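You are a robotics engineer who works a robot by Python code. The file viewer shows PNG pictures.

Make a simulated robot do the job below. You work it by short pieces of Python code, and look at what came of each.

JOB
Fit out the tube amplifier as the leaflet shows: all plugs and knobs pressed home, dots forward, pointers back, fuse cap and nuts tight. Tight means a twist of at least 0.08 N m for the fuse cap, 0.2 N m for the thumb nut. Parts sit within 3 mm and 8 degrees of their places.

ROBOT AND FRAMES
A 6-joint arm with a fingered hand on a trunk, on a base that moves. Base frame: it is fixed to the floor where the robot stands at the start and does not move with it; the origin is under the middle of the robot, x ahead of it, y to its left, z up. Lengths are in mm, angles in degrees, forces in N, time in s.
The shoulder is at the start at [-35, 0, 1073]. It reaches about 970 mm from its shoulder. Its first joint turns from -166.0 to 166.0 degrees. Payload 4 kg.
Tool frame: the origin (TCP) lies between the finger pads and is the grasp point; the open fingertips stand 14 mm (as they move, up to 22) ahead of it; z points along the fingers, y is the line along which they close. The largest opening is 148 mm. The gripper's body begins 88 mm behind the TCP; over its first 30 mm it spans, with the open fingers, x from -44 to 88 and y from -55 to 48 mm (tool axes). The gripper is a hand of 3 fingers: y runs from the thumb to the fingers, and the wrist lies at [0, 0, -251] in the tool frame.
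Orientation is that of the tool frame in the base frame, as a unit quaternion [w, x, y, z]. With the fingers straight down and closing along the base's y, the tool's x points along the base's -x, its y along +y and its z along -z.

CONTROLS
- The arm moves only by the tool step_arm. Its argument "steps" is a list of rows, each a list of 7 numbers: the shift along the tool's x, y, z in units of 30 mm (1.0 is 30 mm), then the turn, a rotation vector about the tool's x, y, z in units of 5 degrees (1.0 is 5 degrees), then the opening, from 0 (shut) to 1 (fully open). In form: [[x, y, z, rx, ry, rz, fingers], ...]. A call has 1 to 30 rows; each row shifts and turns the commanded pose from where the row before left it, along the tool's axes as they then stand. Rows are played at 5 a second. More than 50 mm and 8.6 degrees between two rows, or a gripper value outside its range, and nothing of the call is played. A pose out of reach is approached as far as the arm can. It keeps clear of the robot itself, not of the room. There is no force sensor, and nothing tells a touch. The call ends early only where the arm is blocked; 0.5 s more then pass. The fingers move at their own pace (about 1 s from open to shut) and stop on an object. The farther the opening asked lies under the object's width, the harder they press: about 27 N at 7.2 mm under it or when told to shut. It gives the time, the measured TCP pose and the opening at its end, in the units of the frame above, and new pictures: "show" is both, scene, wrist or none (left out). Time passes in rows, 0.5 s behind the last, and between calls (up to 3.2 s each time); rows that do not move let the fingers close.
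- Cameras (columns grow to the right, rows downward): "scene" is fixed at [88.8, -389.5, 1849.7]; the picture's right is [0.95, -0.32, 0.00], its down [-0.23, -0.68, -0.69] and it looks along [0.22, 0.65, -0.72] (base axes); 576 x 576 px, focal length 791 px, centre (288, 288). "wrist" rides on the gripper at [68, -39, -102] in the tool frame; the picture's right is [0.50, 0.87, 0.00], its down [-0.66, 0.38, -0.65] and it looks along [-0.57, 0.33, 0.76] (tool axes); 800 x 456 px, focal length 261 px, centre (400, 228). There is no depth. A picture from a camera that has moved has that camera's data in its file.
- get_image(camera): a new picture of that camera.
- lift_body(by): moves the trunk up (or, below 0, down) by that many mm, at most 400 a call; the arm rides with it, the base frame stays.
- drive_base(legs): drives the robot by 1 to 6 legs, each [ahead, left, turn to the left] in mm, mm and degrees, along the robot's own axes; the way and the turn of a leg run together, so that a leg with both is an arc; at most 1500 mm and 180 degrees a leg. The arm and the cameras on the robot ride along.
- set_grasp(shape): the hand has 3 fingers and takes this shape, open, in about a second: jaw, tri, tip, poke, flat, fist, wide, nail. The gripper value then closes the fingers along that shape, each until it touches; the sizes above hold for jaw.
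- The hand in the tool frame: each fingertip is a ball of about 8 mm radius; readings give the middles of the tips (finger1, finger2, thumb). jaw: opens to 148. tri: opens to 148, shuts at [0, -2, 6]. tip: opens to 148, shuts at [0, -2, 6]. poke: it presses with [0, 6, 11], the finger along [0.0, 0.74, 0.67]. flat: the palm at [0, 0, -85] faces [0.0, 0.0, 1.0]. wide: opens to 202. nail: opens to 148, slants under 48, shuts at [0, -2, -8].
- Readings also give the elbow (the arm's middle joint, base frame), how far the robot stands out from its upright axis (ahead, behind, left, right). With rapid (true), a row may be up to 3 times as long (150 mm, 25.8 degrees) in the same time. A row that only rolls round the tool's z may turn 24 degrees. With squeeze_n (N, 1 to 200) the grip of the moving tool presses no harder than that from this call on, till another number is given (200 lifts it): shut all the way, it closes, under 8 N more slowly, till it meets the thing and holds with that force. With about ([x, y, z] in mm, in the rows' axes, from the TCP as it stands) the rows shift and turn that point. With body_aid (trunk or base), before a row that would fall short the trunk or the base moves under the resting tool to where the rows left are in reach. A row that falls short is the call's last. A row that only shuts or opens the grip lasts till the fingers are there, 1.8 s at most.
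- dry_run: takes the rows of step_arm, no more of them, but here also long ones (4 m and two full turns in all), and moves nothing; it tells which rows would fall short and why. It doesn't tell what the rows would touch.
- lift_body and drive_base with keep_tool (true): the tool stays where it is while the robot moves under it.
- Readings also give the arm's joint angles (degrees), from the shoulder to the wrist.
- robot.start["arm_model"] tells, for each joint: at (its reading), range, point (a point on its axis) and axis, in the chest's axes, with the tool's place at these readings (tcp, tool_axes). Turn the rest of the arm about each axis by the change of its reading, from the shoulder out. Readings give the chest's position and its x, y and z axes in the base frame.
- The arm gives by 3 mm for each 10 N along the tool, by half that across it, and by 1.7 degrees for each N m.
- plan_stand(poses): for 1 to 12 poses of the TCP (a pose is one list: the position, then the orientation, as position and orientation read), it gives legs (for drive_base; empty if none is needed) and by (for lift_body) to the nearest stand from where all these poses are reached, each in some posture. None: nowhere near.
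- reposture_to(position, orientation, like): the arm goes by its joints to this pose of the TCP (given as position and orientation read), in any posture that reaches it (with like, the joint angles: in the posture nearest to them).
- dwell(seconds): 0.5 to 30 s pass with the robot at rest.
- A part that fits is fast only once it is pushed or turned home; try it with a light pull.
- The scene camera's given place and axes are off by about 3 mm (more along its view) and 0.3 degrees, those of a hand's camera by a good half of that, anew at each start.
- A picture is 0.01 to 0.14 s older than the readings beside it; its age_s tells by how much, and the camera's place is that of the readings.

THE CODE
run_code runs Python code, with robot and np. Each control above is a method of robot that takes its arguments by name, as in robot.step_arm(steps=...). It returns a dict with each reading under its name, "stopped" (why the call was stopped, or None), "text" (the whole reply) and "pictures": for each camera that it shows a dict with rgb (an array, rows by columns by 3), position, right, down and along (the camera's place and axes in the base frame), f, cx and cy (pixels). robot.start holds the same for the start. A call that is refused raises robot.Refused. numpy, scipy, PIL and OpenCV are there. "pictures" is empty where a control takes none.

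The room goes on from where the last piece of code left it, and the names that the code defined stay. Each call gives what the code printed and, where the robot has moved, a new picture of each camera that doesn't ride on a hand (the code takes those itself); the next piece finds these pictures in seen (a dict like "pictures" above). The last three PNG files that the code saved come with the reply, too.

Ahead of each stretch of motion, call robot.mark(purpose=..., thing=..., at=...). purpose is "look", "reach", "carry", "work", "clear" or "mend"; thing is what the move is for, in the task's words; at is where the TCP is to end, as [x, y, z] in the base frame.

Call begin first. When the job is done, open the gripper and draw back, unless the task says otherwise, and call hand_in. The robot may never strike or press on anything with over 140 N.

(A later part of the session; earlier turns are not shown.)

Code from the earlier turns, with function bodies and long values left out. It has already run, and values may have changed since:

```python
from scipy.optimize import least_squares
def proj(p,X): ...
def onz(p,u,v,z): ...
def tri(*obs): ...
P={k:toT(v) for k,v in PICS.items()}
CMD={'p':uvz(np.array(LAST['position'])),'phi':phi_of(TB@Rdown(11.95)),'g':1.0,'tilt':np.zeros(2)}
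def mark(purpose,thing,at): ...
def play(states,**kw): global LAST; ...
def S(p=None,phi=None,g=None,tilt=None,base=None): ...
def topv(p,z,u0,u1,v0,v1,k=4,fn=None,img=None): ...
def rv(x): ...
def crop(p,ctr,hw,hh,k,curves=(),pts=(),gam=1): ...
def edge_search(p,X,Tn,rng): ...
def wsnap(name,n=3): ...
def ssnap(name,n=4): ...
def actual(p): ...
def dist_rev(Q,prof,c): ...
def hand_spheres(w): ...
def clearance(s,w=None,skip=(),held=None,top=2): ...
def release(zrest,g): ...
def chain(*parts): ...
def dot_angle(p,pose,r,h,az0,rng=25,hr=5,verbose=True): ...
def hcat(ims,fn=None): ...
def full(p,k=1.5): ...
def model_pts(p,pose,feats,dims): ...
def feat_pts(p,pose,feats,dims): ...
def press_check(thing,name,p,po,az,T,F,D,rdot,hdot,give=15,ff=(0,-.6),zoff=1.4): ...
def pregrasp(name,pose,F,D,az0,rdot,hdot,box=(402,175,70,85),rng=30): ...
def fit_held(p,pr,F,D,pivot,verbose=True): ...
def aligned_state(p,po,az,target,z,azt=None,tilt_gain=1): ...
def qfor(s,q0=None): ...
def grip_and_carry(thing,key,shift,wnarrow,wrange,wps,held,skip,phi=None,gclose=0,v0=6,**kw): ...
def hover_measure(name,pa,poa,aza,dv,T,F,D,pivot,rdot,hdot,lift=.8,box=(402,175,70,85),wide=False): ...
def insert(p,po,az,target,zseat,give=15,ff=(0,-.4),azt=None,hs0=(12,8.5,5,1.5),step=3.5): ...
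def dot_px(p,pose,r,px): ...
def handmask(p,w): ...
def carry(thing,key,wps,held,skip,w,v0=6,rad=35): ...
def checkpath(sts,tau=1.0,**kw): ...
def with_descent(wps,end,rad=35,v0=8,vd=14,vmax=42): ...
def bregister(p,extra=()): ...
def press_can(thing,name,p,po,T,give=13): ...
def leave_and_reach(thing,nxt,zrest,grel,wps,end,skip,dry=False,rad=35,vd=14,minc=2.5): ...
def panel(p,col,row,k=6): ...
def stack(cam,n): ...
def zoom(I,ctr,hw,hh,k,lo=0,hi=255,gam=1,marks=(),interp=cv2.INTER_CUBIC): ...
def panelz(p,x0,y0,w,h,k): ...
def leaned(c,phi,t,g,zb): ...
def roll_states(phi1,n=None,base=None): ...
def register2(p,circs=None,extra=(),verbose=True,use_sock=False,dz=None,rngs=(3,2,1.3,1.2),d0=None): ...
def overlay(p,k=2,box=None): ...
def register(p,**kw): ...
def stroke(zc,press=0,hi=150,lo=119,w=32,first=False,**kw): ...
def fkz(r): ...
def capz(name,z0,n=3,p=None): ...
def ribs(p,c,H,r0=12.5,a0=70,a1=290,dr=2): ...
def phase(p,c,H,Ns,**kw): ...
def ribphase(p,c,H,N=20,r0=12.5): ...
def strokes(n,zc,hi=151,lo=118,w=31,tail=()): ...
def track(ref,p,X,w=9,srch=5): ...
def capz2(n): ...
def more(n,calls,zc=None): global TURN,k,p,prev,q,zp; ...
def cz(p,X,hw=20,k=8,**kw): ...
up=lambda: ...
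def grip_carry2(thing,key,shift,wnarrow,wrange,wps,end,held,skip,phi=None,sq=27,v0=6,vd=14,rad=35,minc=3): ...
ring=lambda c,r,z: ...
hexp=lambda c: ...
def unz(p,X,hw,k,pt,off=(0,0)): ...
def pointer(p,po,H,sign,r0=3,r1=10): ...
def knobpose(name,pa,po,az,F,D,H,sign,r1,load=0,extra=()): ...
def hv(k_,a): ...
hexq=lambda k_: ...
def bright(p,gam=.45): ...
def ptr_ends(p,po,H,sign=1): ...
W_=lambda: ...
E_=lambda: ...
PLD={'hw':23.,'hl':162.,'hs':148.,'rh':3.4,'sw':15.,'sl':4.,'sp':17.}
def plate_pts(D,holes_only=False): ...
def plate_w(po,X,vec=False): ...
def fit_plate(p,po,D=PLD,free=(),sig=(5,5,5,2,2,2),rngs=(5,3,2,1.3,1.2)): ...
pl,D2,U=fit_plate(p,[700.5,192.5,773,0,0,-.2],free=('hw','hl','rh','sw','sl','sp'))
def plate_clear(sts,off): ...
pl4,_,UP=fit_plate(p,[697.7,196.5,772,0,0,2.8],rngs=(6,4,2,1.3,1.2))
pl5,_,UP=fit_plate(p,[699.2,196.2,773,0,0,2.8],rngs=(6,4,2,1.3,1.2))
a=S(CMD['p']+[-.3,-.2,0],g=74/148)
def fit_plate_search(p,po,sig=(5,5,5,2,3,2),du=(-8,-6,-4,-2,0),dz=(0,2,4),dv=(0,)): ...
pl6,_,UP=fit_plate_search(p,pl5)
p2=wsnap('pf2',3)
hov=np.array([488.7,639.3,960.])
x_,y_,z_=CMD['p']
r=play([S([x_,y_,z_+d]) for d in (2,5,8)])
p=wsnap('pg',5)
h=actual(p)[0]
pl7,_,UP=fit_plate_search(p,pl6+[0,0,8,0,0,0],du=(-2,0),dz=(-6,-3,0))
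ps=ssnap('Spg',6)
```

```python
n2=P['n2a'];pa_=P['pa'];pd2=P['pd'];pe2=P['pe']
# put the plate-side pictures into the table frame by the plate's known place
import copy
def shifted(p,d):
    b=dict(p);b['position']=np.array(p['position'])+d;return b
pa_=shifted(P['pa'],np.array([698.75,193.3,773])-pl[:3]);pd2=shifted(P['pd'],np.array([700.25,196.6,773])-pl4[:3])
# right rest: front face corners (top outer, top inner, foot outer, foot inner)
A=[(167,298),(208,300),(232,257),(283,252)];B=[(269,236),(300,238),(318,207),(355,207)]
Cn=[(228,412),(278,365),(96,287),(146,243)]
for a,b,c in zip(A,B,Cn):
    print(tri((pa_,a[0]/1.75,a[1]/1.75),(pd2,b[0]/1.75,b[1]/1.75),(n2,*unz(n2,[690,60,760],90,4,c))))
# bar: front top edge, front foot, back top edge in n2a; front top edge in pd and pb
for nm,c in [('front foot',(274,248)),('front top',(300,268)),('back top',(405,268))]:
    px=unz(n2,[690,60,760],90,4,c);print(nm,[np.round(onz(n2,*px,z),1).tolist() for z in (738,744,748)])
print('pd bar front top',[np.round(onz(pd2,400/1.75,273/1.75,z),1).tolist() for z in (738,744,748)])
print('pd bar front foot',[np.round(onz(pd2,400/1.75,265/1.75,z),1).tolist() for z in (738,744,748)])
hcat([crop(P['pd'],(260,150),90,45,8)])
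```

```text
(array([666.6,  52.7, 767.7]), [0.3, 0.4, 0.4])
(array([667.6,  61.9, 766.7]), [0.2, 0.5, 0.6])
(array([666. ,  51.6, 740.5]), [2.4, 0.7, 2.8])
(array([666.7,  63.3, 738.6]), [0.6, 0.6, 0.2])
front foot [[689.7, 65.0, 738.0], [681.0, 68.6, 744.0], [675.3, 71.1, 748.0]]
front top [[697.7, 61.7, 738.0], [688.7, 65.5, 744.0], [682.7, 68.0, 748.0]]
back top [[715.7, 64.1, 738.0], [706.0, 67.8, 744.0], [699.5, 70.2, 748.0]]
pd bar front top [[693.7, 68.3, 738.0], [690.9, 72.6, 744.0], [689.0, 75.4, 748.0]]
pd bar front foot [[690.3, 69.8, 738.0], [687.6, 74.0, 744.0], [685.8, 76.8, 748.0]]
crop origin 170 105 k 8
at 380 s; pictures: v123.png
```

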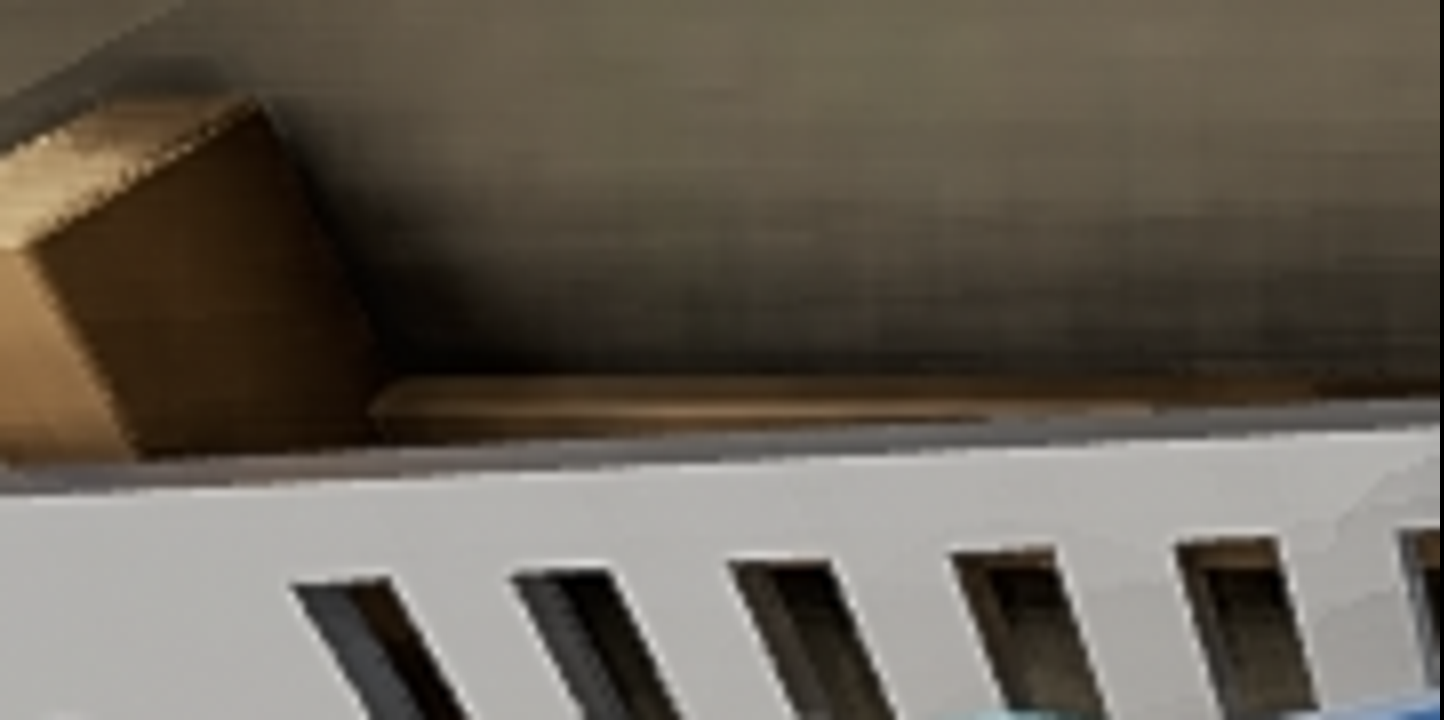

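```python
x_,y_,z_=CMD['p']
seq=[S([x_,y_,z_-d]) for d in (5,10,13)]+[S([x_,y_,z_-14],g=86/148)]
mark('mend','guard plate',seq[-1]['p']);r=play(seq);print(r['fingertips'])
p=wsnap('ph',5);handmask(p,82);h=actual(p)[0]
pl8,_,UP=fit_plate_search(p,[688,196,773,.2,-1.2,3.5],du=(-4,-2,0,2),dz=(0,));print(h,pl8[:3]-h)
ps=ssnap('Sph',6)
hcat([crop(p,(400,200),200,170,4,curves=[UP])]);hcat([topv(ps,773,650,750,10,380,k=4)])
```

```text
t 382.1 cmd [709.  196.4 766.6] 122.8 read-cmd [ 2.1 -0.8  0.5] rot [-0.22, 0.26, 0.0] w 86.1 q [13.3, 67.9, 0.0, 35.7, 2.3, 67.2, -17.5] chestz 1077.7
[[44.1, 25.4, 5.8], [-43.9, 25.5, 5.9], [0.1, -51.5, 6.0]]
[(295, [686.7, 197.3, 772.0, 0.2, -0.8, 2.5]), (294, [686.7, 197.3, 772.0, 0.1, -0.8, 2.5]), (294, [686.7, 197.3, 772.0, 0.2, -0.8, 2.5])]
plate [686.65, 197.29, 771.97, 0.15, -0.82, 2.51] {} {np.str_('front'): (28, 0.09), np.str_('back'): (71, 0.04), np.str_('slot'): (159, 0.28)}
[709.  196.4 766.6] [-22.3   0.9   5.4]
crop origin 200 30 k 4
at 382 s; pictures: scene, v124.png, v125.png
```

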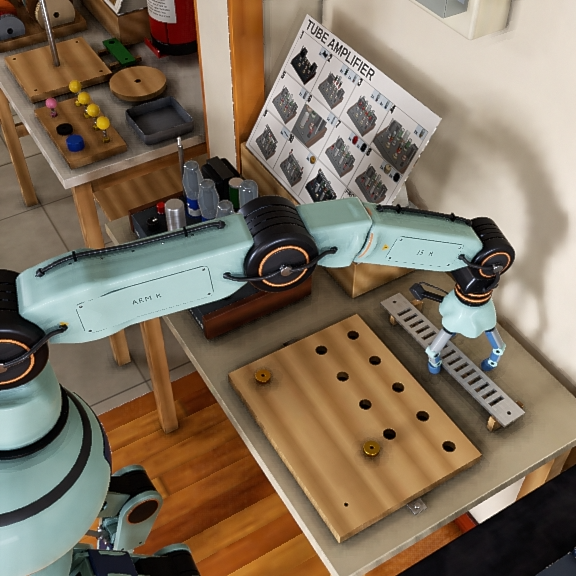

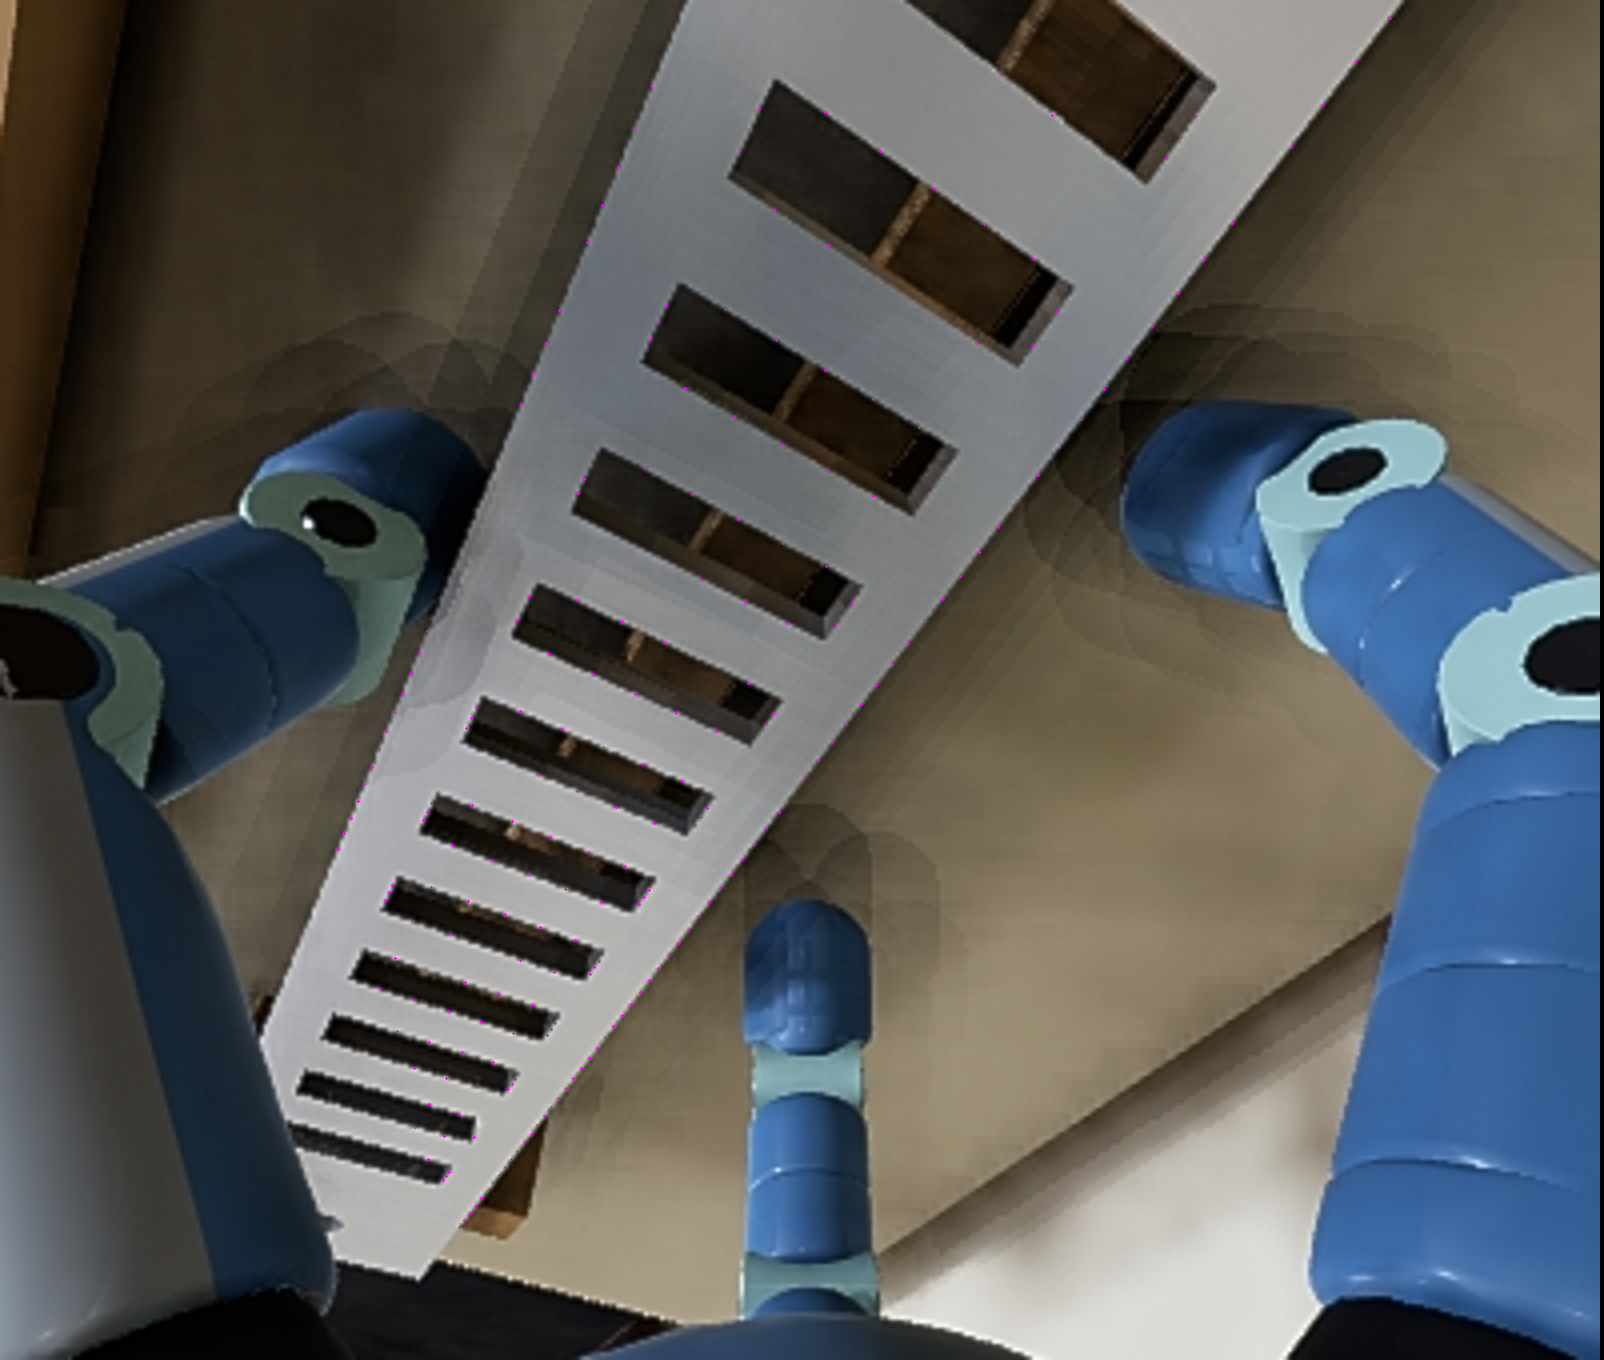

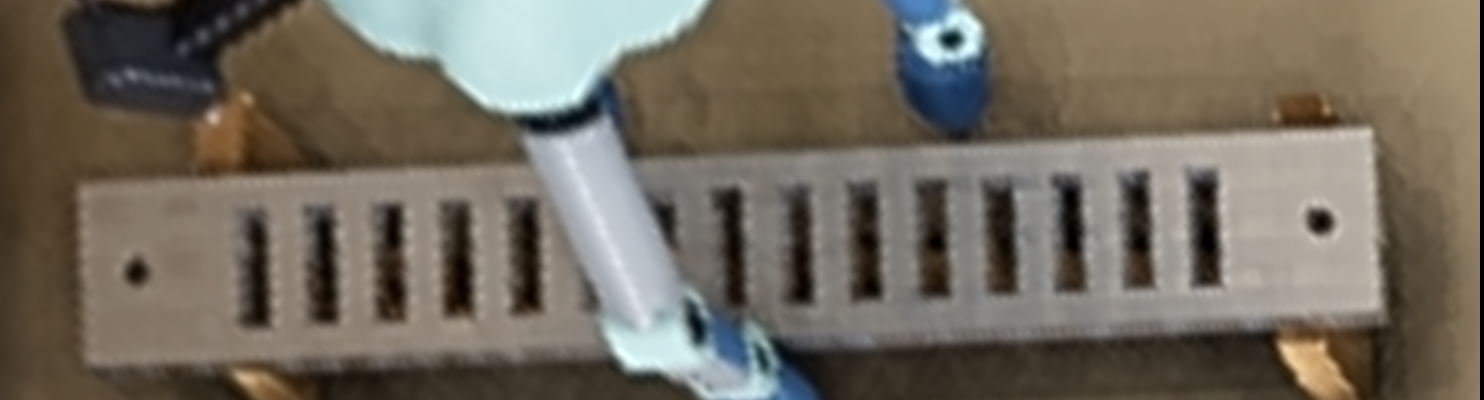

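```python
PLD.update(hw=23.06,sw=14.87,sl=3.87)
a=S(CMD['p']+[-12.3,1.35,-10.1],122.5)
seq=[S(CMD['p']+[-7,.8,-3],122.6),S(CMD['p']+[-11.5,1.3,-8],122.5),a]
mark('mend','guard plate',a['p']);r=play(seq);print(r['fingertips'])
p=wsnap('pi',5);handmask(p,82);h=actual(p)[0]
pl9,_,UP=fit_plate_search(p,[*(h+[-10,-.4,15.5]),.2,-.8,2.5],du=(-2,0,2),dz=(0,));rel_=pl9[:3]-h;print(h,rel_)
corr=np.array([rel_[0]+10,rel_[1]+.44,rel_[2]-15.5]);print(corr)
if np.abs(corr).max()<3:
    b=S(CMD['p']+corr*[1,1,.7]);r=play([S(g=66/148,base=b),S(g=54/148,base=b),S(g=45/148,base=b)]);print(r['fingertips'])
    p=wsnap('pj',5);handmask(p,42);h=actual(p)[0]
    pl10,_,UP=fit_plate_search(p,[*(h+[-10,-.4,15.5]),.2,-.8,2.5],du=(-2,0,2),dz=(0,2));print(h,pl10[:3]-h)
hcat([crop(p,(400,220),200,170,4,curves=[UP])])
```

```text
t 383.0 cmd [696.7 197.8 756.5] 122.5 read-cmd [2.5 0.2 0.7] rot [-0.22, 0.26, 0.3] w 85.2 q [13.5, 65.3, 0.0, 43.0, 2.4, 62.4, -17.8] chestz 1077.7
[[44.1, 25.4, 5.8], [-43.9, 25.5, 5.9], [0.0, -50.2, 6.2]]
[(314, [686.1, 197.9, 772.2, 0.2, -0.3, 2.2]), (314, [686.1, 197.9, 772.2, 0.2, -0.2, 2.2]), (312, [686.1, 197.9, 772.2, 0.2, -0.3, 2.2])]
plate [686.07, 197.9, 772.18, 0.17, -0.22, 2.24] {} {np.str_('front'): (33, 0.74), np.str_('back'): (59, 0.06), np.str_('slot'): (170, 0.15)}
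[696.7 197.8 756.5] [-10.6   0.1  15.7]
[-0.6  0.6  0.2]
t 385.5 cmd [696.1 198.3 756.6] 122.5 read-cmd [3.2 1.1 1.4] rot [-0.22, 0.26, 0.3] w 24.6 q [13.4, 65.0, 0.0, 43.5, 2.4, 62.2, -17.8] chestz 1077.8
[[12.5, 7.2, 2.1], [-13.8, 8.6, 2.3], [0.0, -21.1, 4.0]]
[(144, [689.3, 198.5, 770.5, -0.4, 4.5, 3.3]), (115, [688.5, 198.6, 774.9, 0.7, 7.1, 3.4]), (84, [684.7, 198.4, 773.7, 0.7, 6.5, 2.3])]
plate [689.25, 198.5, 770.5, -0.36, 4.56, 3.33] {} {np.str_('front'): (31, 0.11), np.str_('back'): (26, 0.17), np.str_('slot'): (64, 0.34)}
[696.1 198.3 756.6] [-6.8  0.2 13.9]
crop origin 200 50 k 4
at 386 s; pictures: scene, v126.png
```

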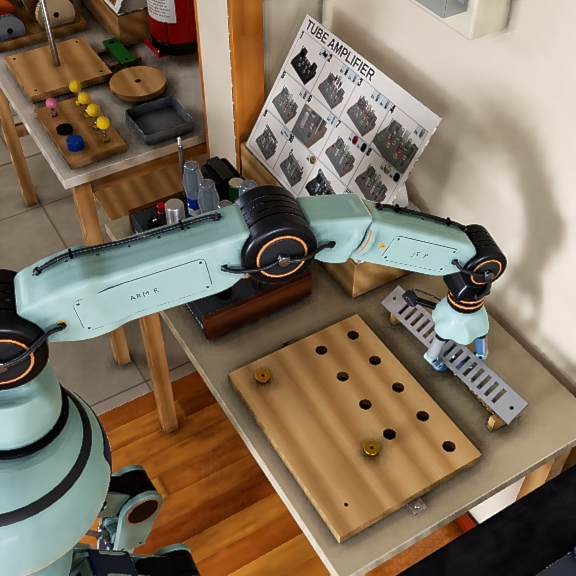

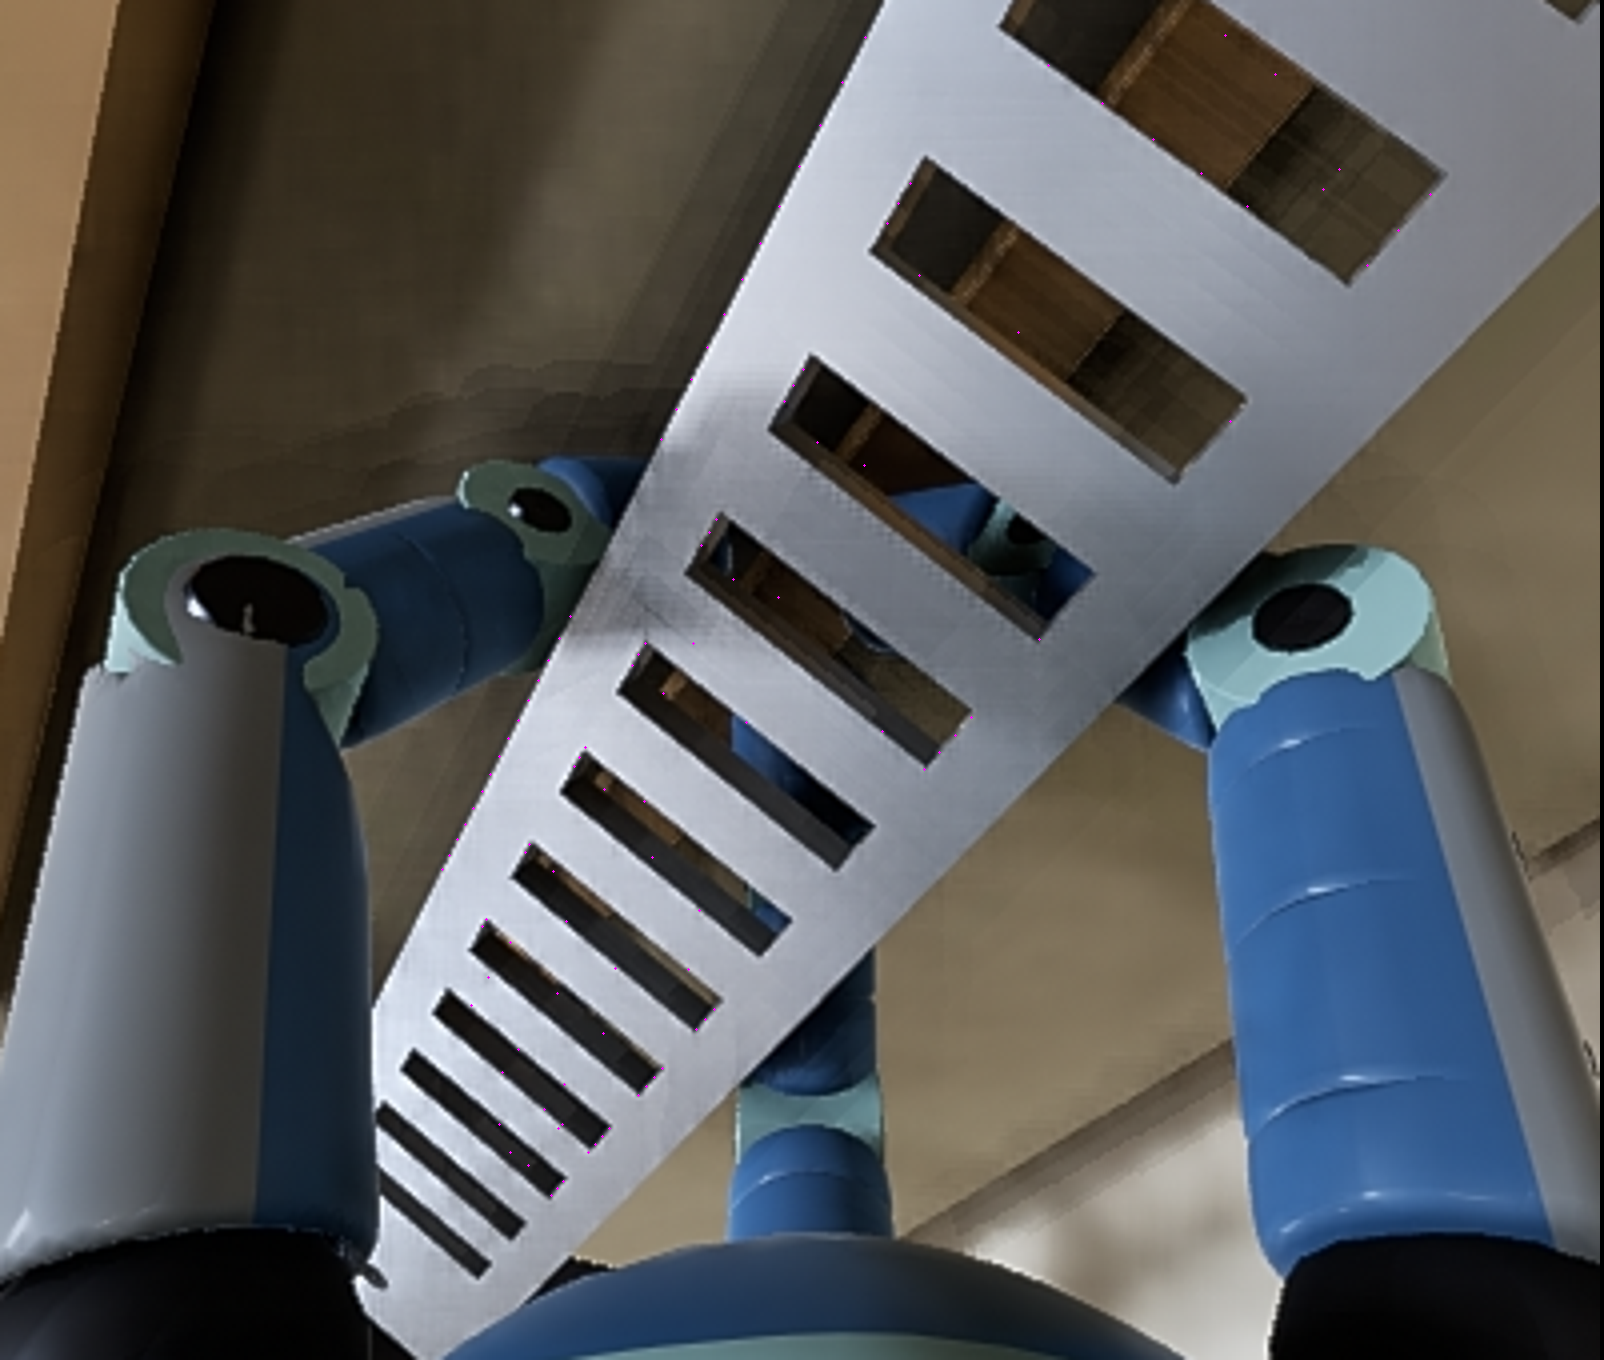

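```python
p=P['pj'];h=actual(p)[0]
# slot corners picked in the picture (zoom 4, origin 200,50)
cs={2:[(1004,22),(1352,285),(1447,173)],1:[(926,156),(870,250),(1177,485),(1247,401)],0:[(812,354),(769,431),(1042,640),(1097,572)],-1:[(722,512),(686,573),(926,768),(971,712)]}
def solve(k0):
    X=[];q=[]
    for i,pts in cs.items():
        cn=[(-1,1),(-1,-1),(1,-1),(1,1)][-len(pts):]
        for (a,b),pt in zip(cn,pts): X.append([a*15,(i+k0)*17+b*4,0]);q.append([200+(pt[0]+.5)/4,50+(pt[1]+.5)/4])
    X=np.array(X,float);q=np.array(q);s=least_squares(lambda x:(proj(p,plate_w(x,X))-q).ravel(),np.r_[h+[-5,0,22],0,-20,2.5]);return s.x,np.sqrt(np.mean(s.fun**2))
for k0 in (0,1,2):
    x,e=solve(k0);print(k0,np.round(x,1),np.round(x[:3]-h,1),e)
x,_=solve(1);pl11,_,UP=fit_plate(p,x,sig=(5,5,5,2,4,2),rngs=(3,2,1.3,1.2))
print('lower edges front/back (rel. TCP)',plate_w(pl11,np.array([[-23,0,-5],[23,0,-5],[-23,133,-5],[-23,-140,-5]]))-h)
hcat([crop(P['pi'],(400,220),200,170,4)])
```

```text
0 [685.2 232.7 781.   -0.  -27.6   3.2] [-10.9  34.4  24.4] 0.6595426887935038
1 [686.1 215.7 781.2  -0.  -27.6   3.2] [-10.   17.4  24.6] 0.659542688793003
2 [687.  198.8 781.5  -0.  -27.6   3.2] [-9.1  0.4 24.8] 0.6595426888342147
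plate [685.99, 215.64, 781.24, 0.45, -27.23, 3.36] {} {np.str_('front'): (31, 0.07), np.str_('back'): (36, 0.06), np.str_('slot'): (137, 0.19)}
lower edges front/back (rel. TCP) [[ -28.2   16.2    9.6]
 [  12.6   18.7   30.7]
 [ -36.   148.9    8.8]
 [ -20.1 -123.6   10.5]]
crop origin 200 50 k 4
at 386 s; pictures: v127.png
```

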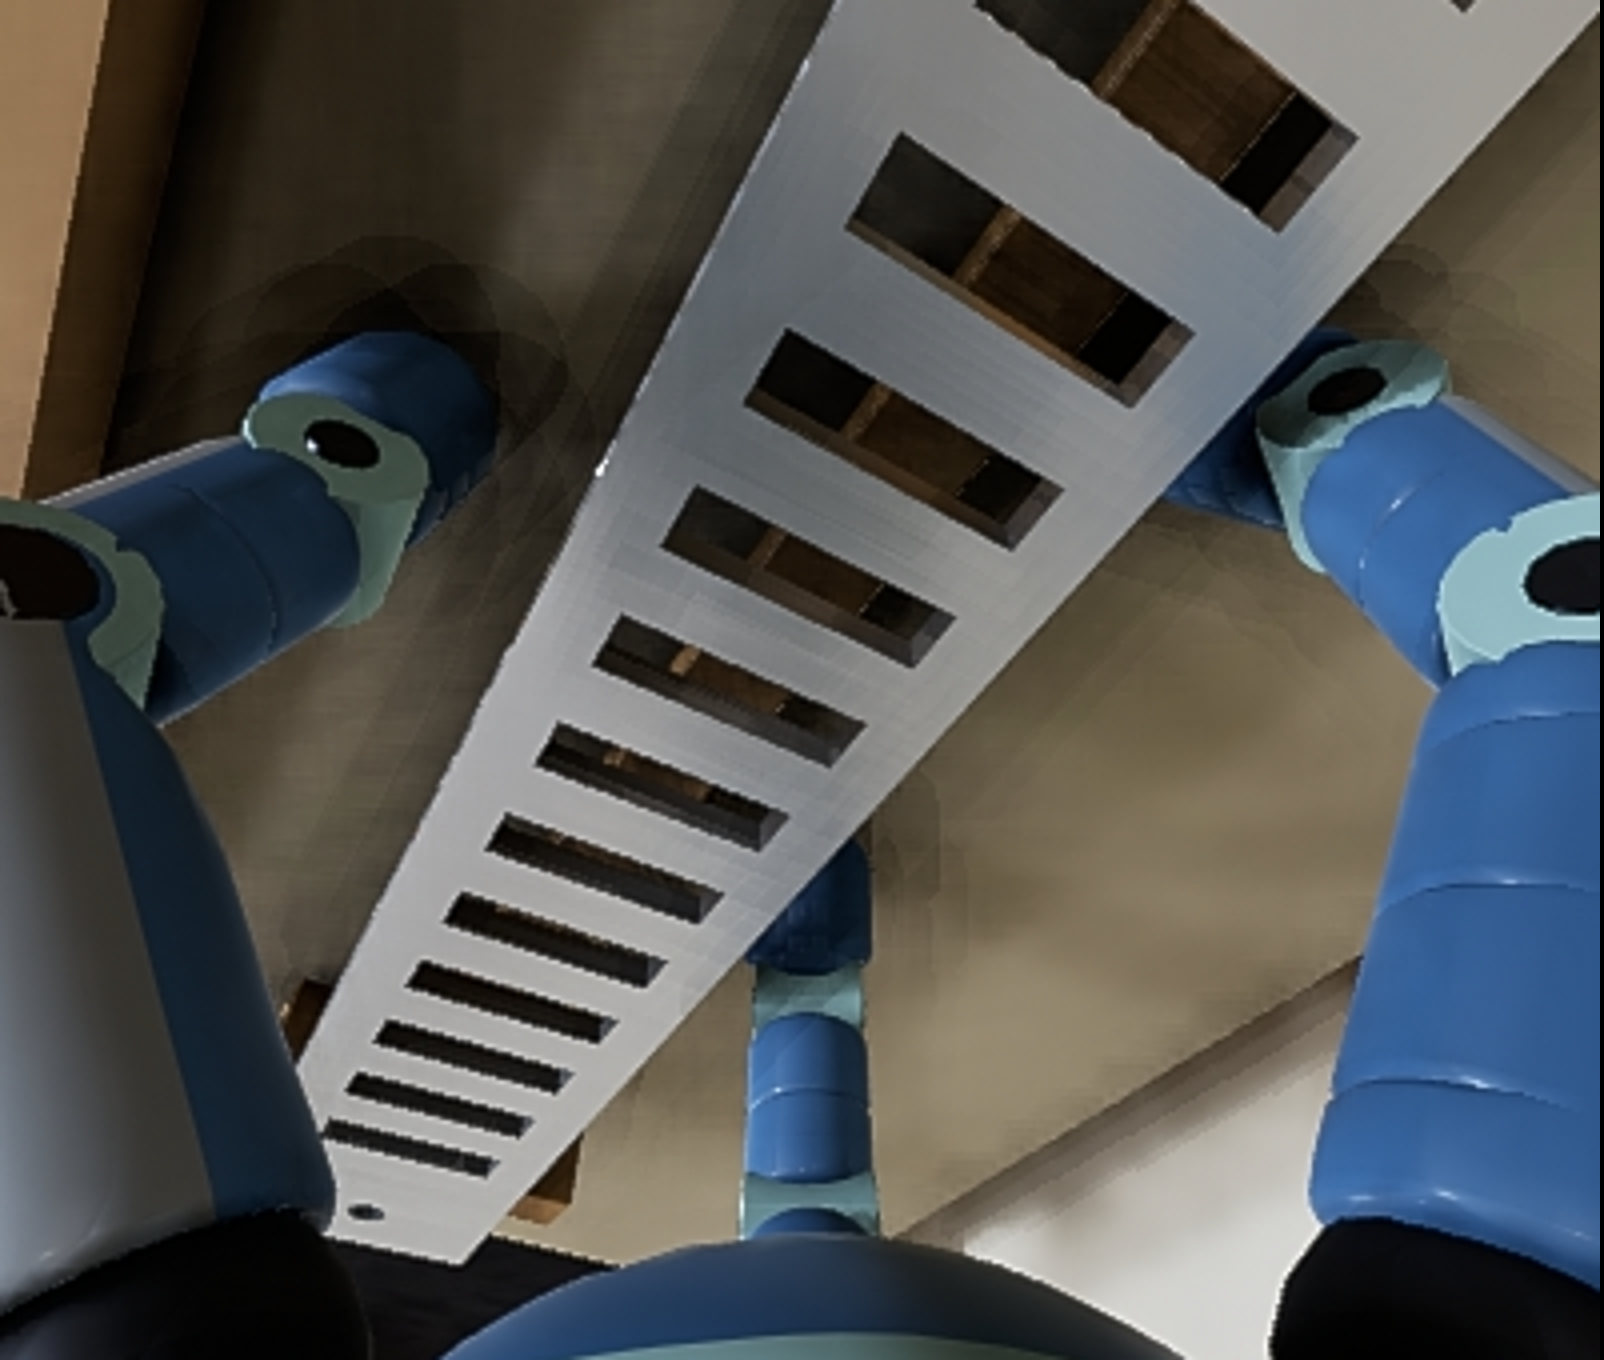

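```python
mark('mend','guard plate',CMD['p']);r=play([S(g=49/148),S(g=49/148)],squeeze_n=3);print(r['fingertips'])
p=wsnap('pk',5);handmask(p,46);h=actual(p)[0]
pl12,_,UP=fit_plate_search(p,[*(h+[-8,.4,15.5]),.2,-.5,3],du=(-3,-1,1,3),dz=(0,2));print(h,pl12[:3]-h)
ps=ssnap('Spk',6)
hcat([crop(p,(400,220),200,170,4,curves=[UP])]);hcat([topv(ps,773,650,750,10,380,k=4)])
```

```text
t 387.0 cmd [696.1 198.3 756.6] 122.5 read-cmd [3.1 1.2 1.3] rot [-0.22, 0.26, 0.3] w 48.9 q [13.4, 65.1, 0.0, 43.5, 2.4, 62.2, -17.8] chestz 1077.7
[[29.1, 17.7, 6.1], [-27.5, 16.9, 6.4], [-0.4, -33.1, 6.1]]
[(323, [686.6, 198.5, 772.3, 0.2, -0.3, 3.9]), (323, [686.6, 198.5, 772.3, 0.2, -0.3, 3.9]), (322, [686.6, 198.5, 772.3, 0.2, -0.3, 3.9])]
plate [686.65, 198.46, 772.26, 0.16, -0.33, 3.9] {} {np.str_('front'): (24, 0.73), np.str_('back'): (51, 0.07), np.str_('slot'): (160, 0.17)}
[696.1 198.3 756.6] [-9.4  0.1 15.6]
crop origin 200 50 k 4
at 387 s; pictures: scene, v128.png, v129.png
```

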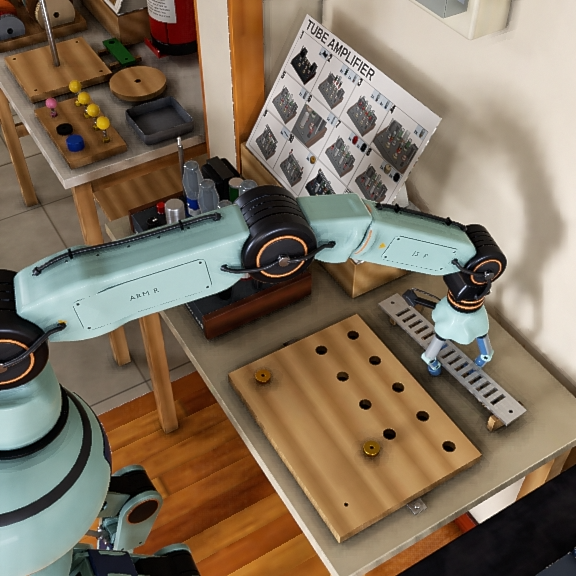

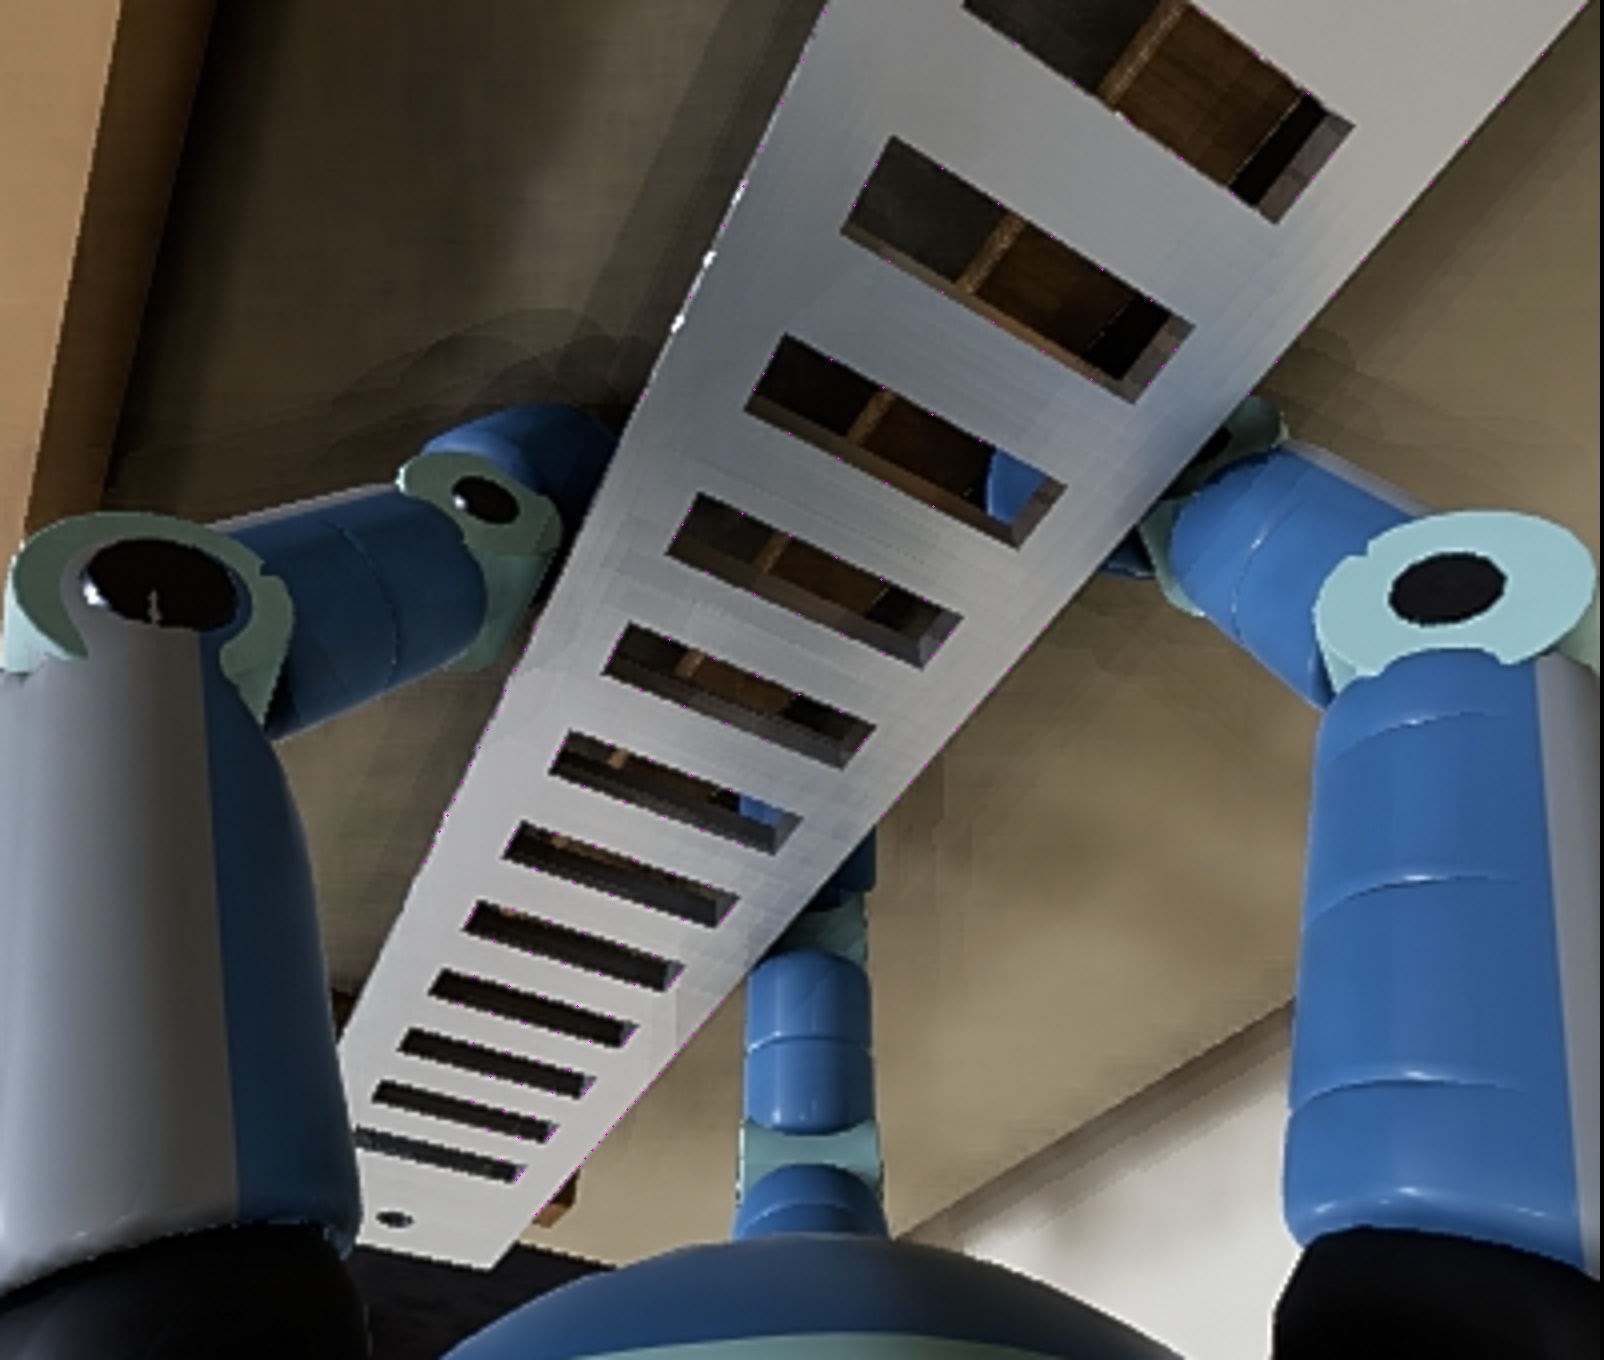

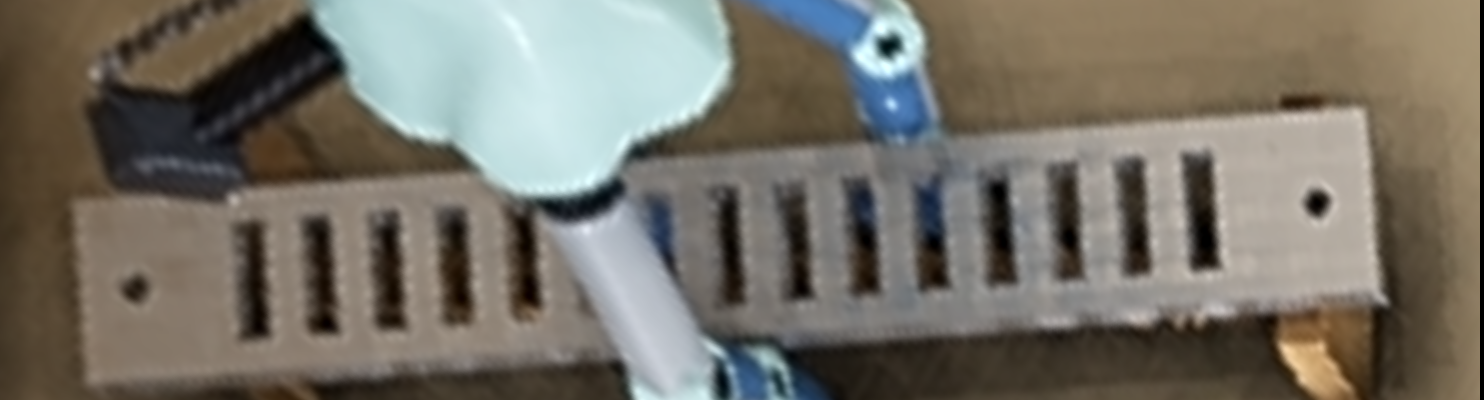

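```python
mark('carry','guard plate',[483,639,955])
x_,y_,z_=CMD['p'];r=play([S([x_+.3,y_,z_+d],123.6) for d in (2,5,9,14,19,22)]);print(r['fingertips'])
p=wsnap('pl',5);handmask(p,46);h=actual(p)[0]
pl13,_,UP=fit_plate_search(p,[*(h+[-9.4,.1,10]),.2,-.5,3.7],du=(-2,0,2),dz=(-4,-1,2,5));print(h,pl13[:3]-h)
ps=ssnap('Spl',6)
hcat([crop(p,(400,220),200,170,4,curves=[UP])]);hcat([topv(ps,pl13[2]+1,650,750,10,380,k=4)])
```

```text
t 388.6 cmd [696.4 198.3 778.6] 123.6 read-cmd [ 2.8 -0.6  1.1] rot [-0.14, 0.34, 0.26] w 49.5 q [13.5, 63.0, 0.0, 44.0, 2.4, 63.7, -18.8] chestz 1077.7
[[28.0, 16.5, 6.2], [-26.9, 16.6, 6.5], [-0.4, -33.1, 6.1]]
[(307, [687.8, 198.5, 788.4, -0.4, -1.4, 3.8]), (307, [687.8, 198.5, 788.4, -0.4, -1.4, 3.8]), (307, [687.8, 198.5, 788.4, -0.4, -1.4, 3.8])]
plate [687.83, 198.48, 788.38, -0.39, -1.4, 3.77] {} {np.str_('front'): (32, 0.57), np.str_('back'): (57, 0.06), np.str_('slot'): (166, 0.18)}
[696.4 198.3 778.6] [-8.5  0.1  9.8]
crop origin 200 50 k 4
at 389 s; pictures: scene, v130.png, v131.png
```

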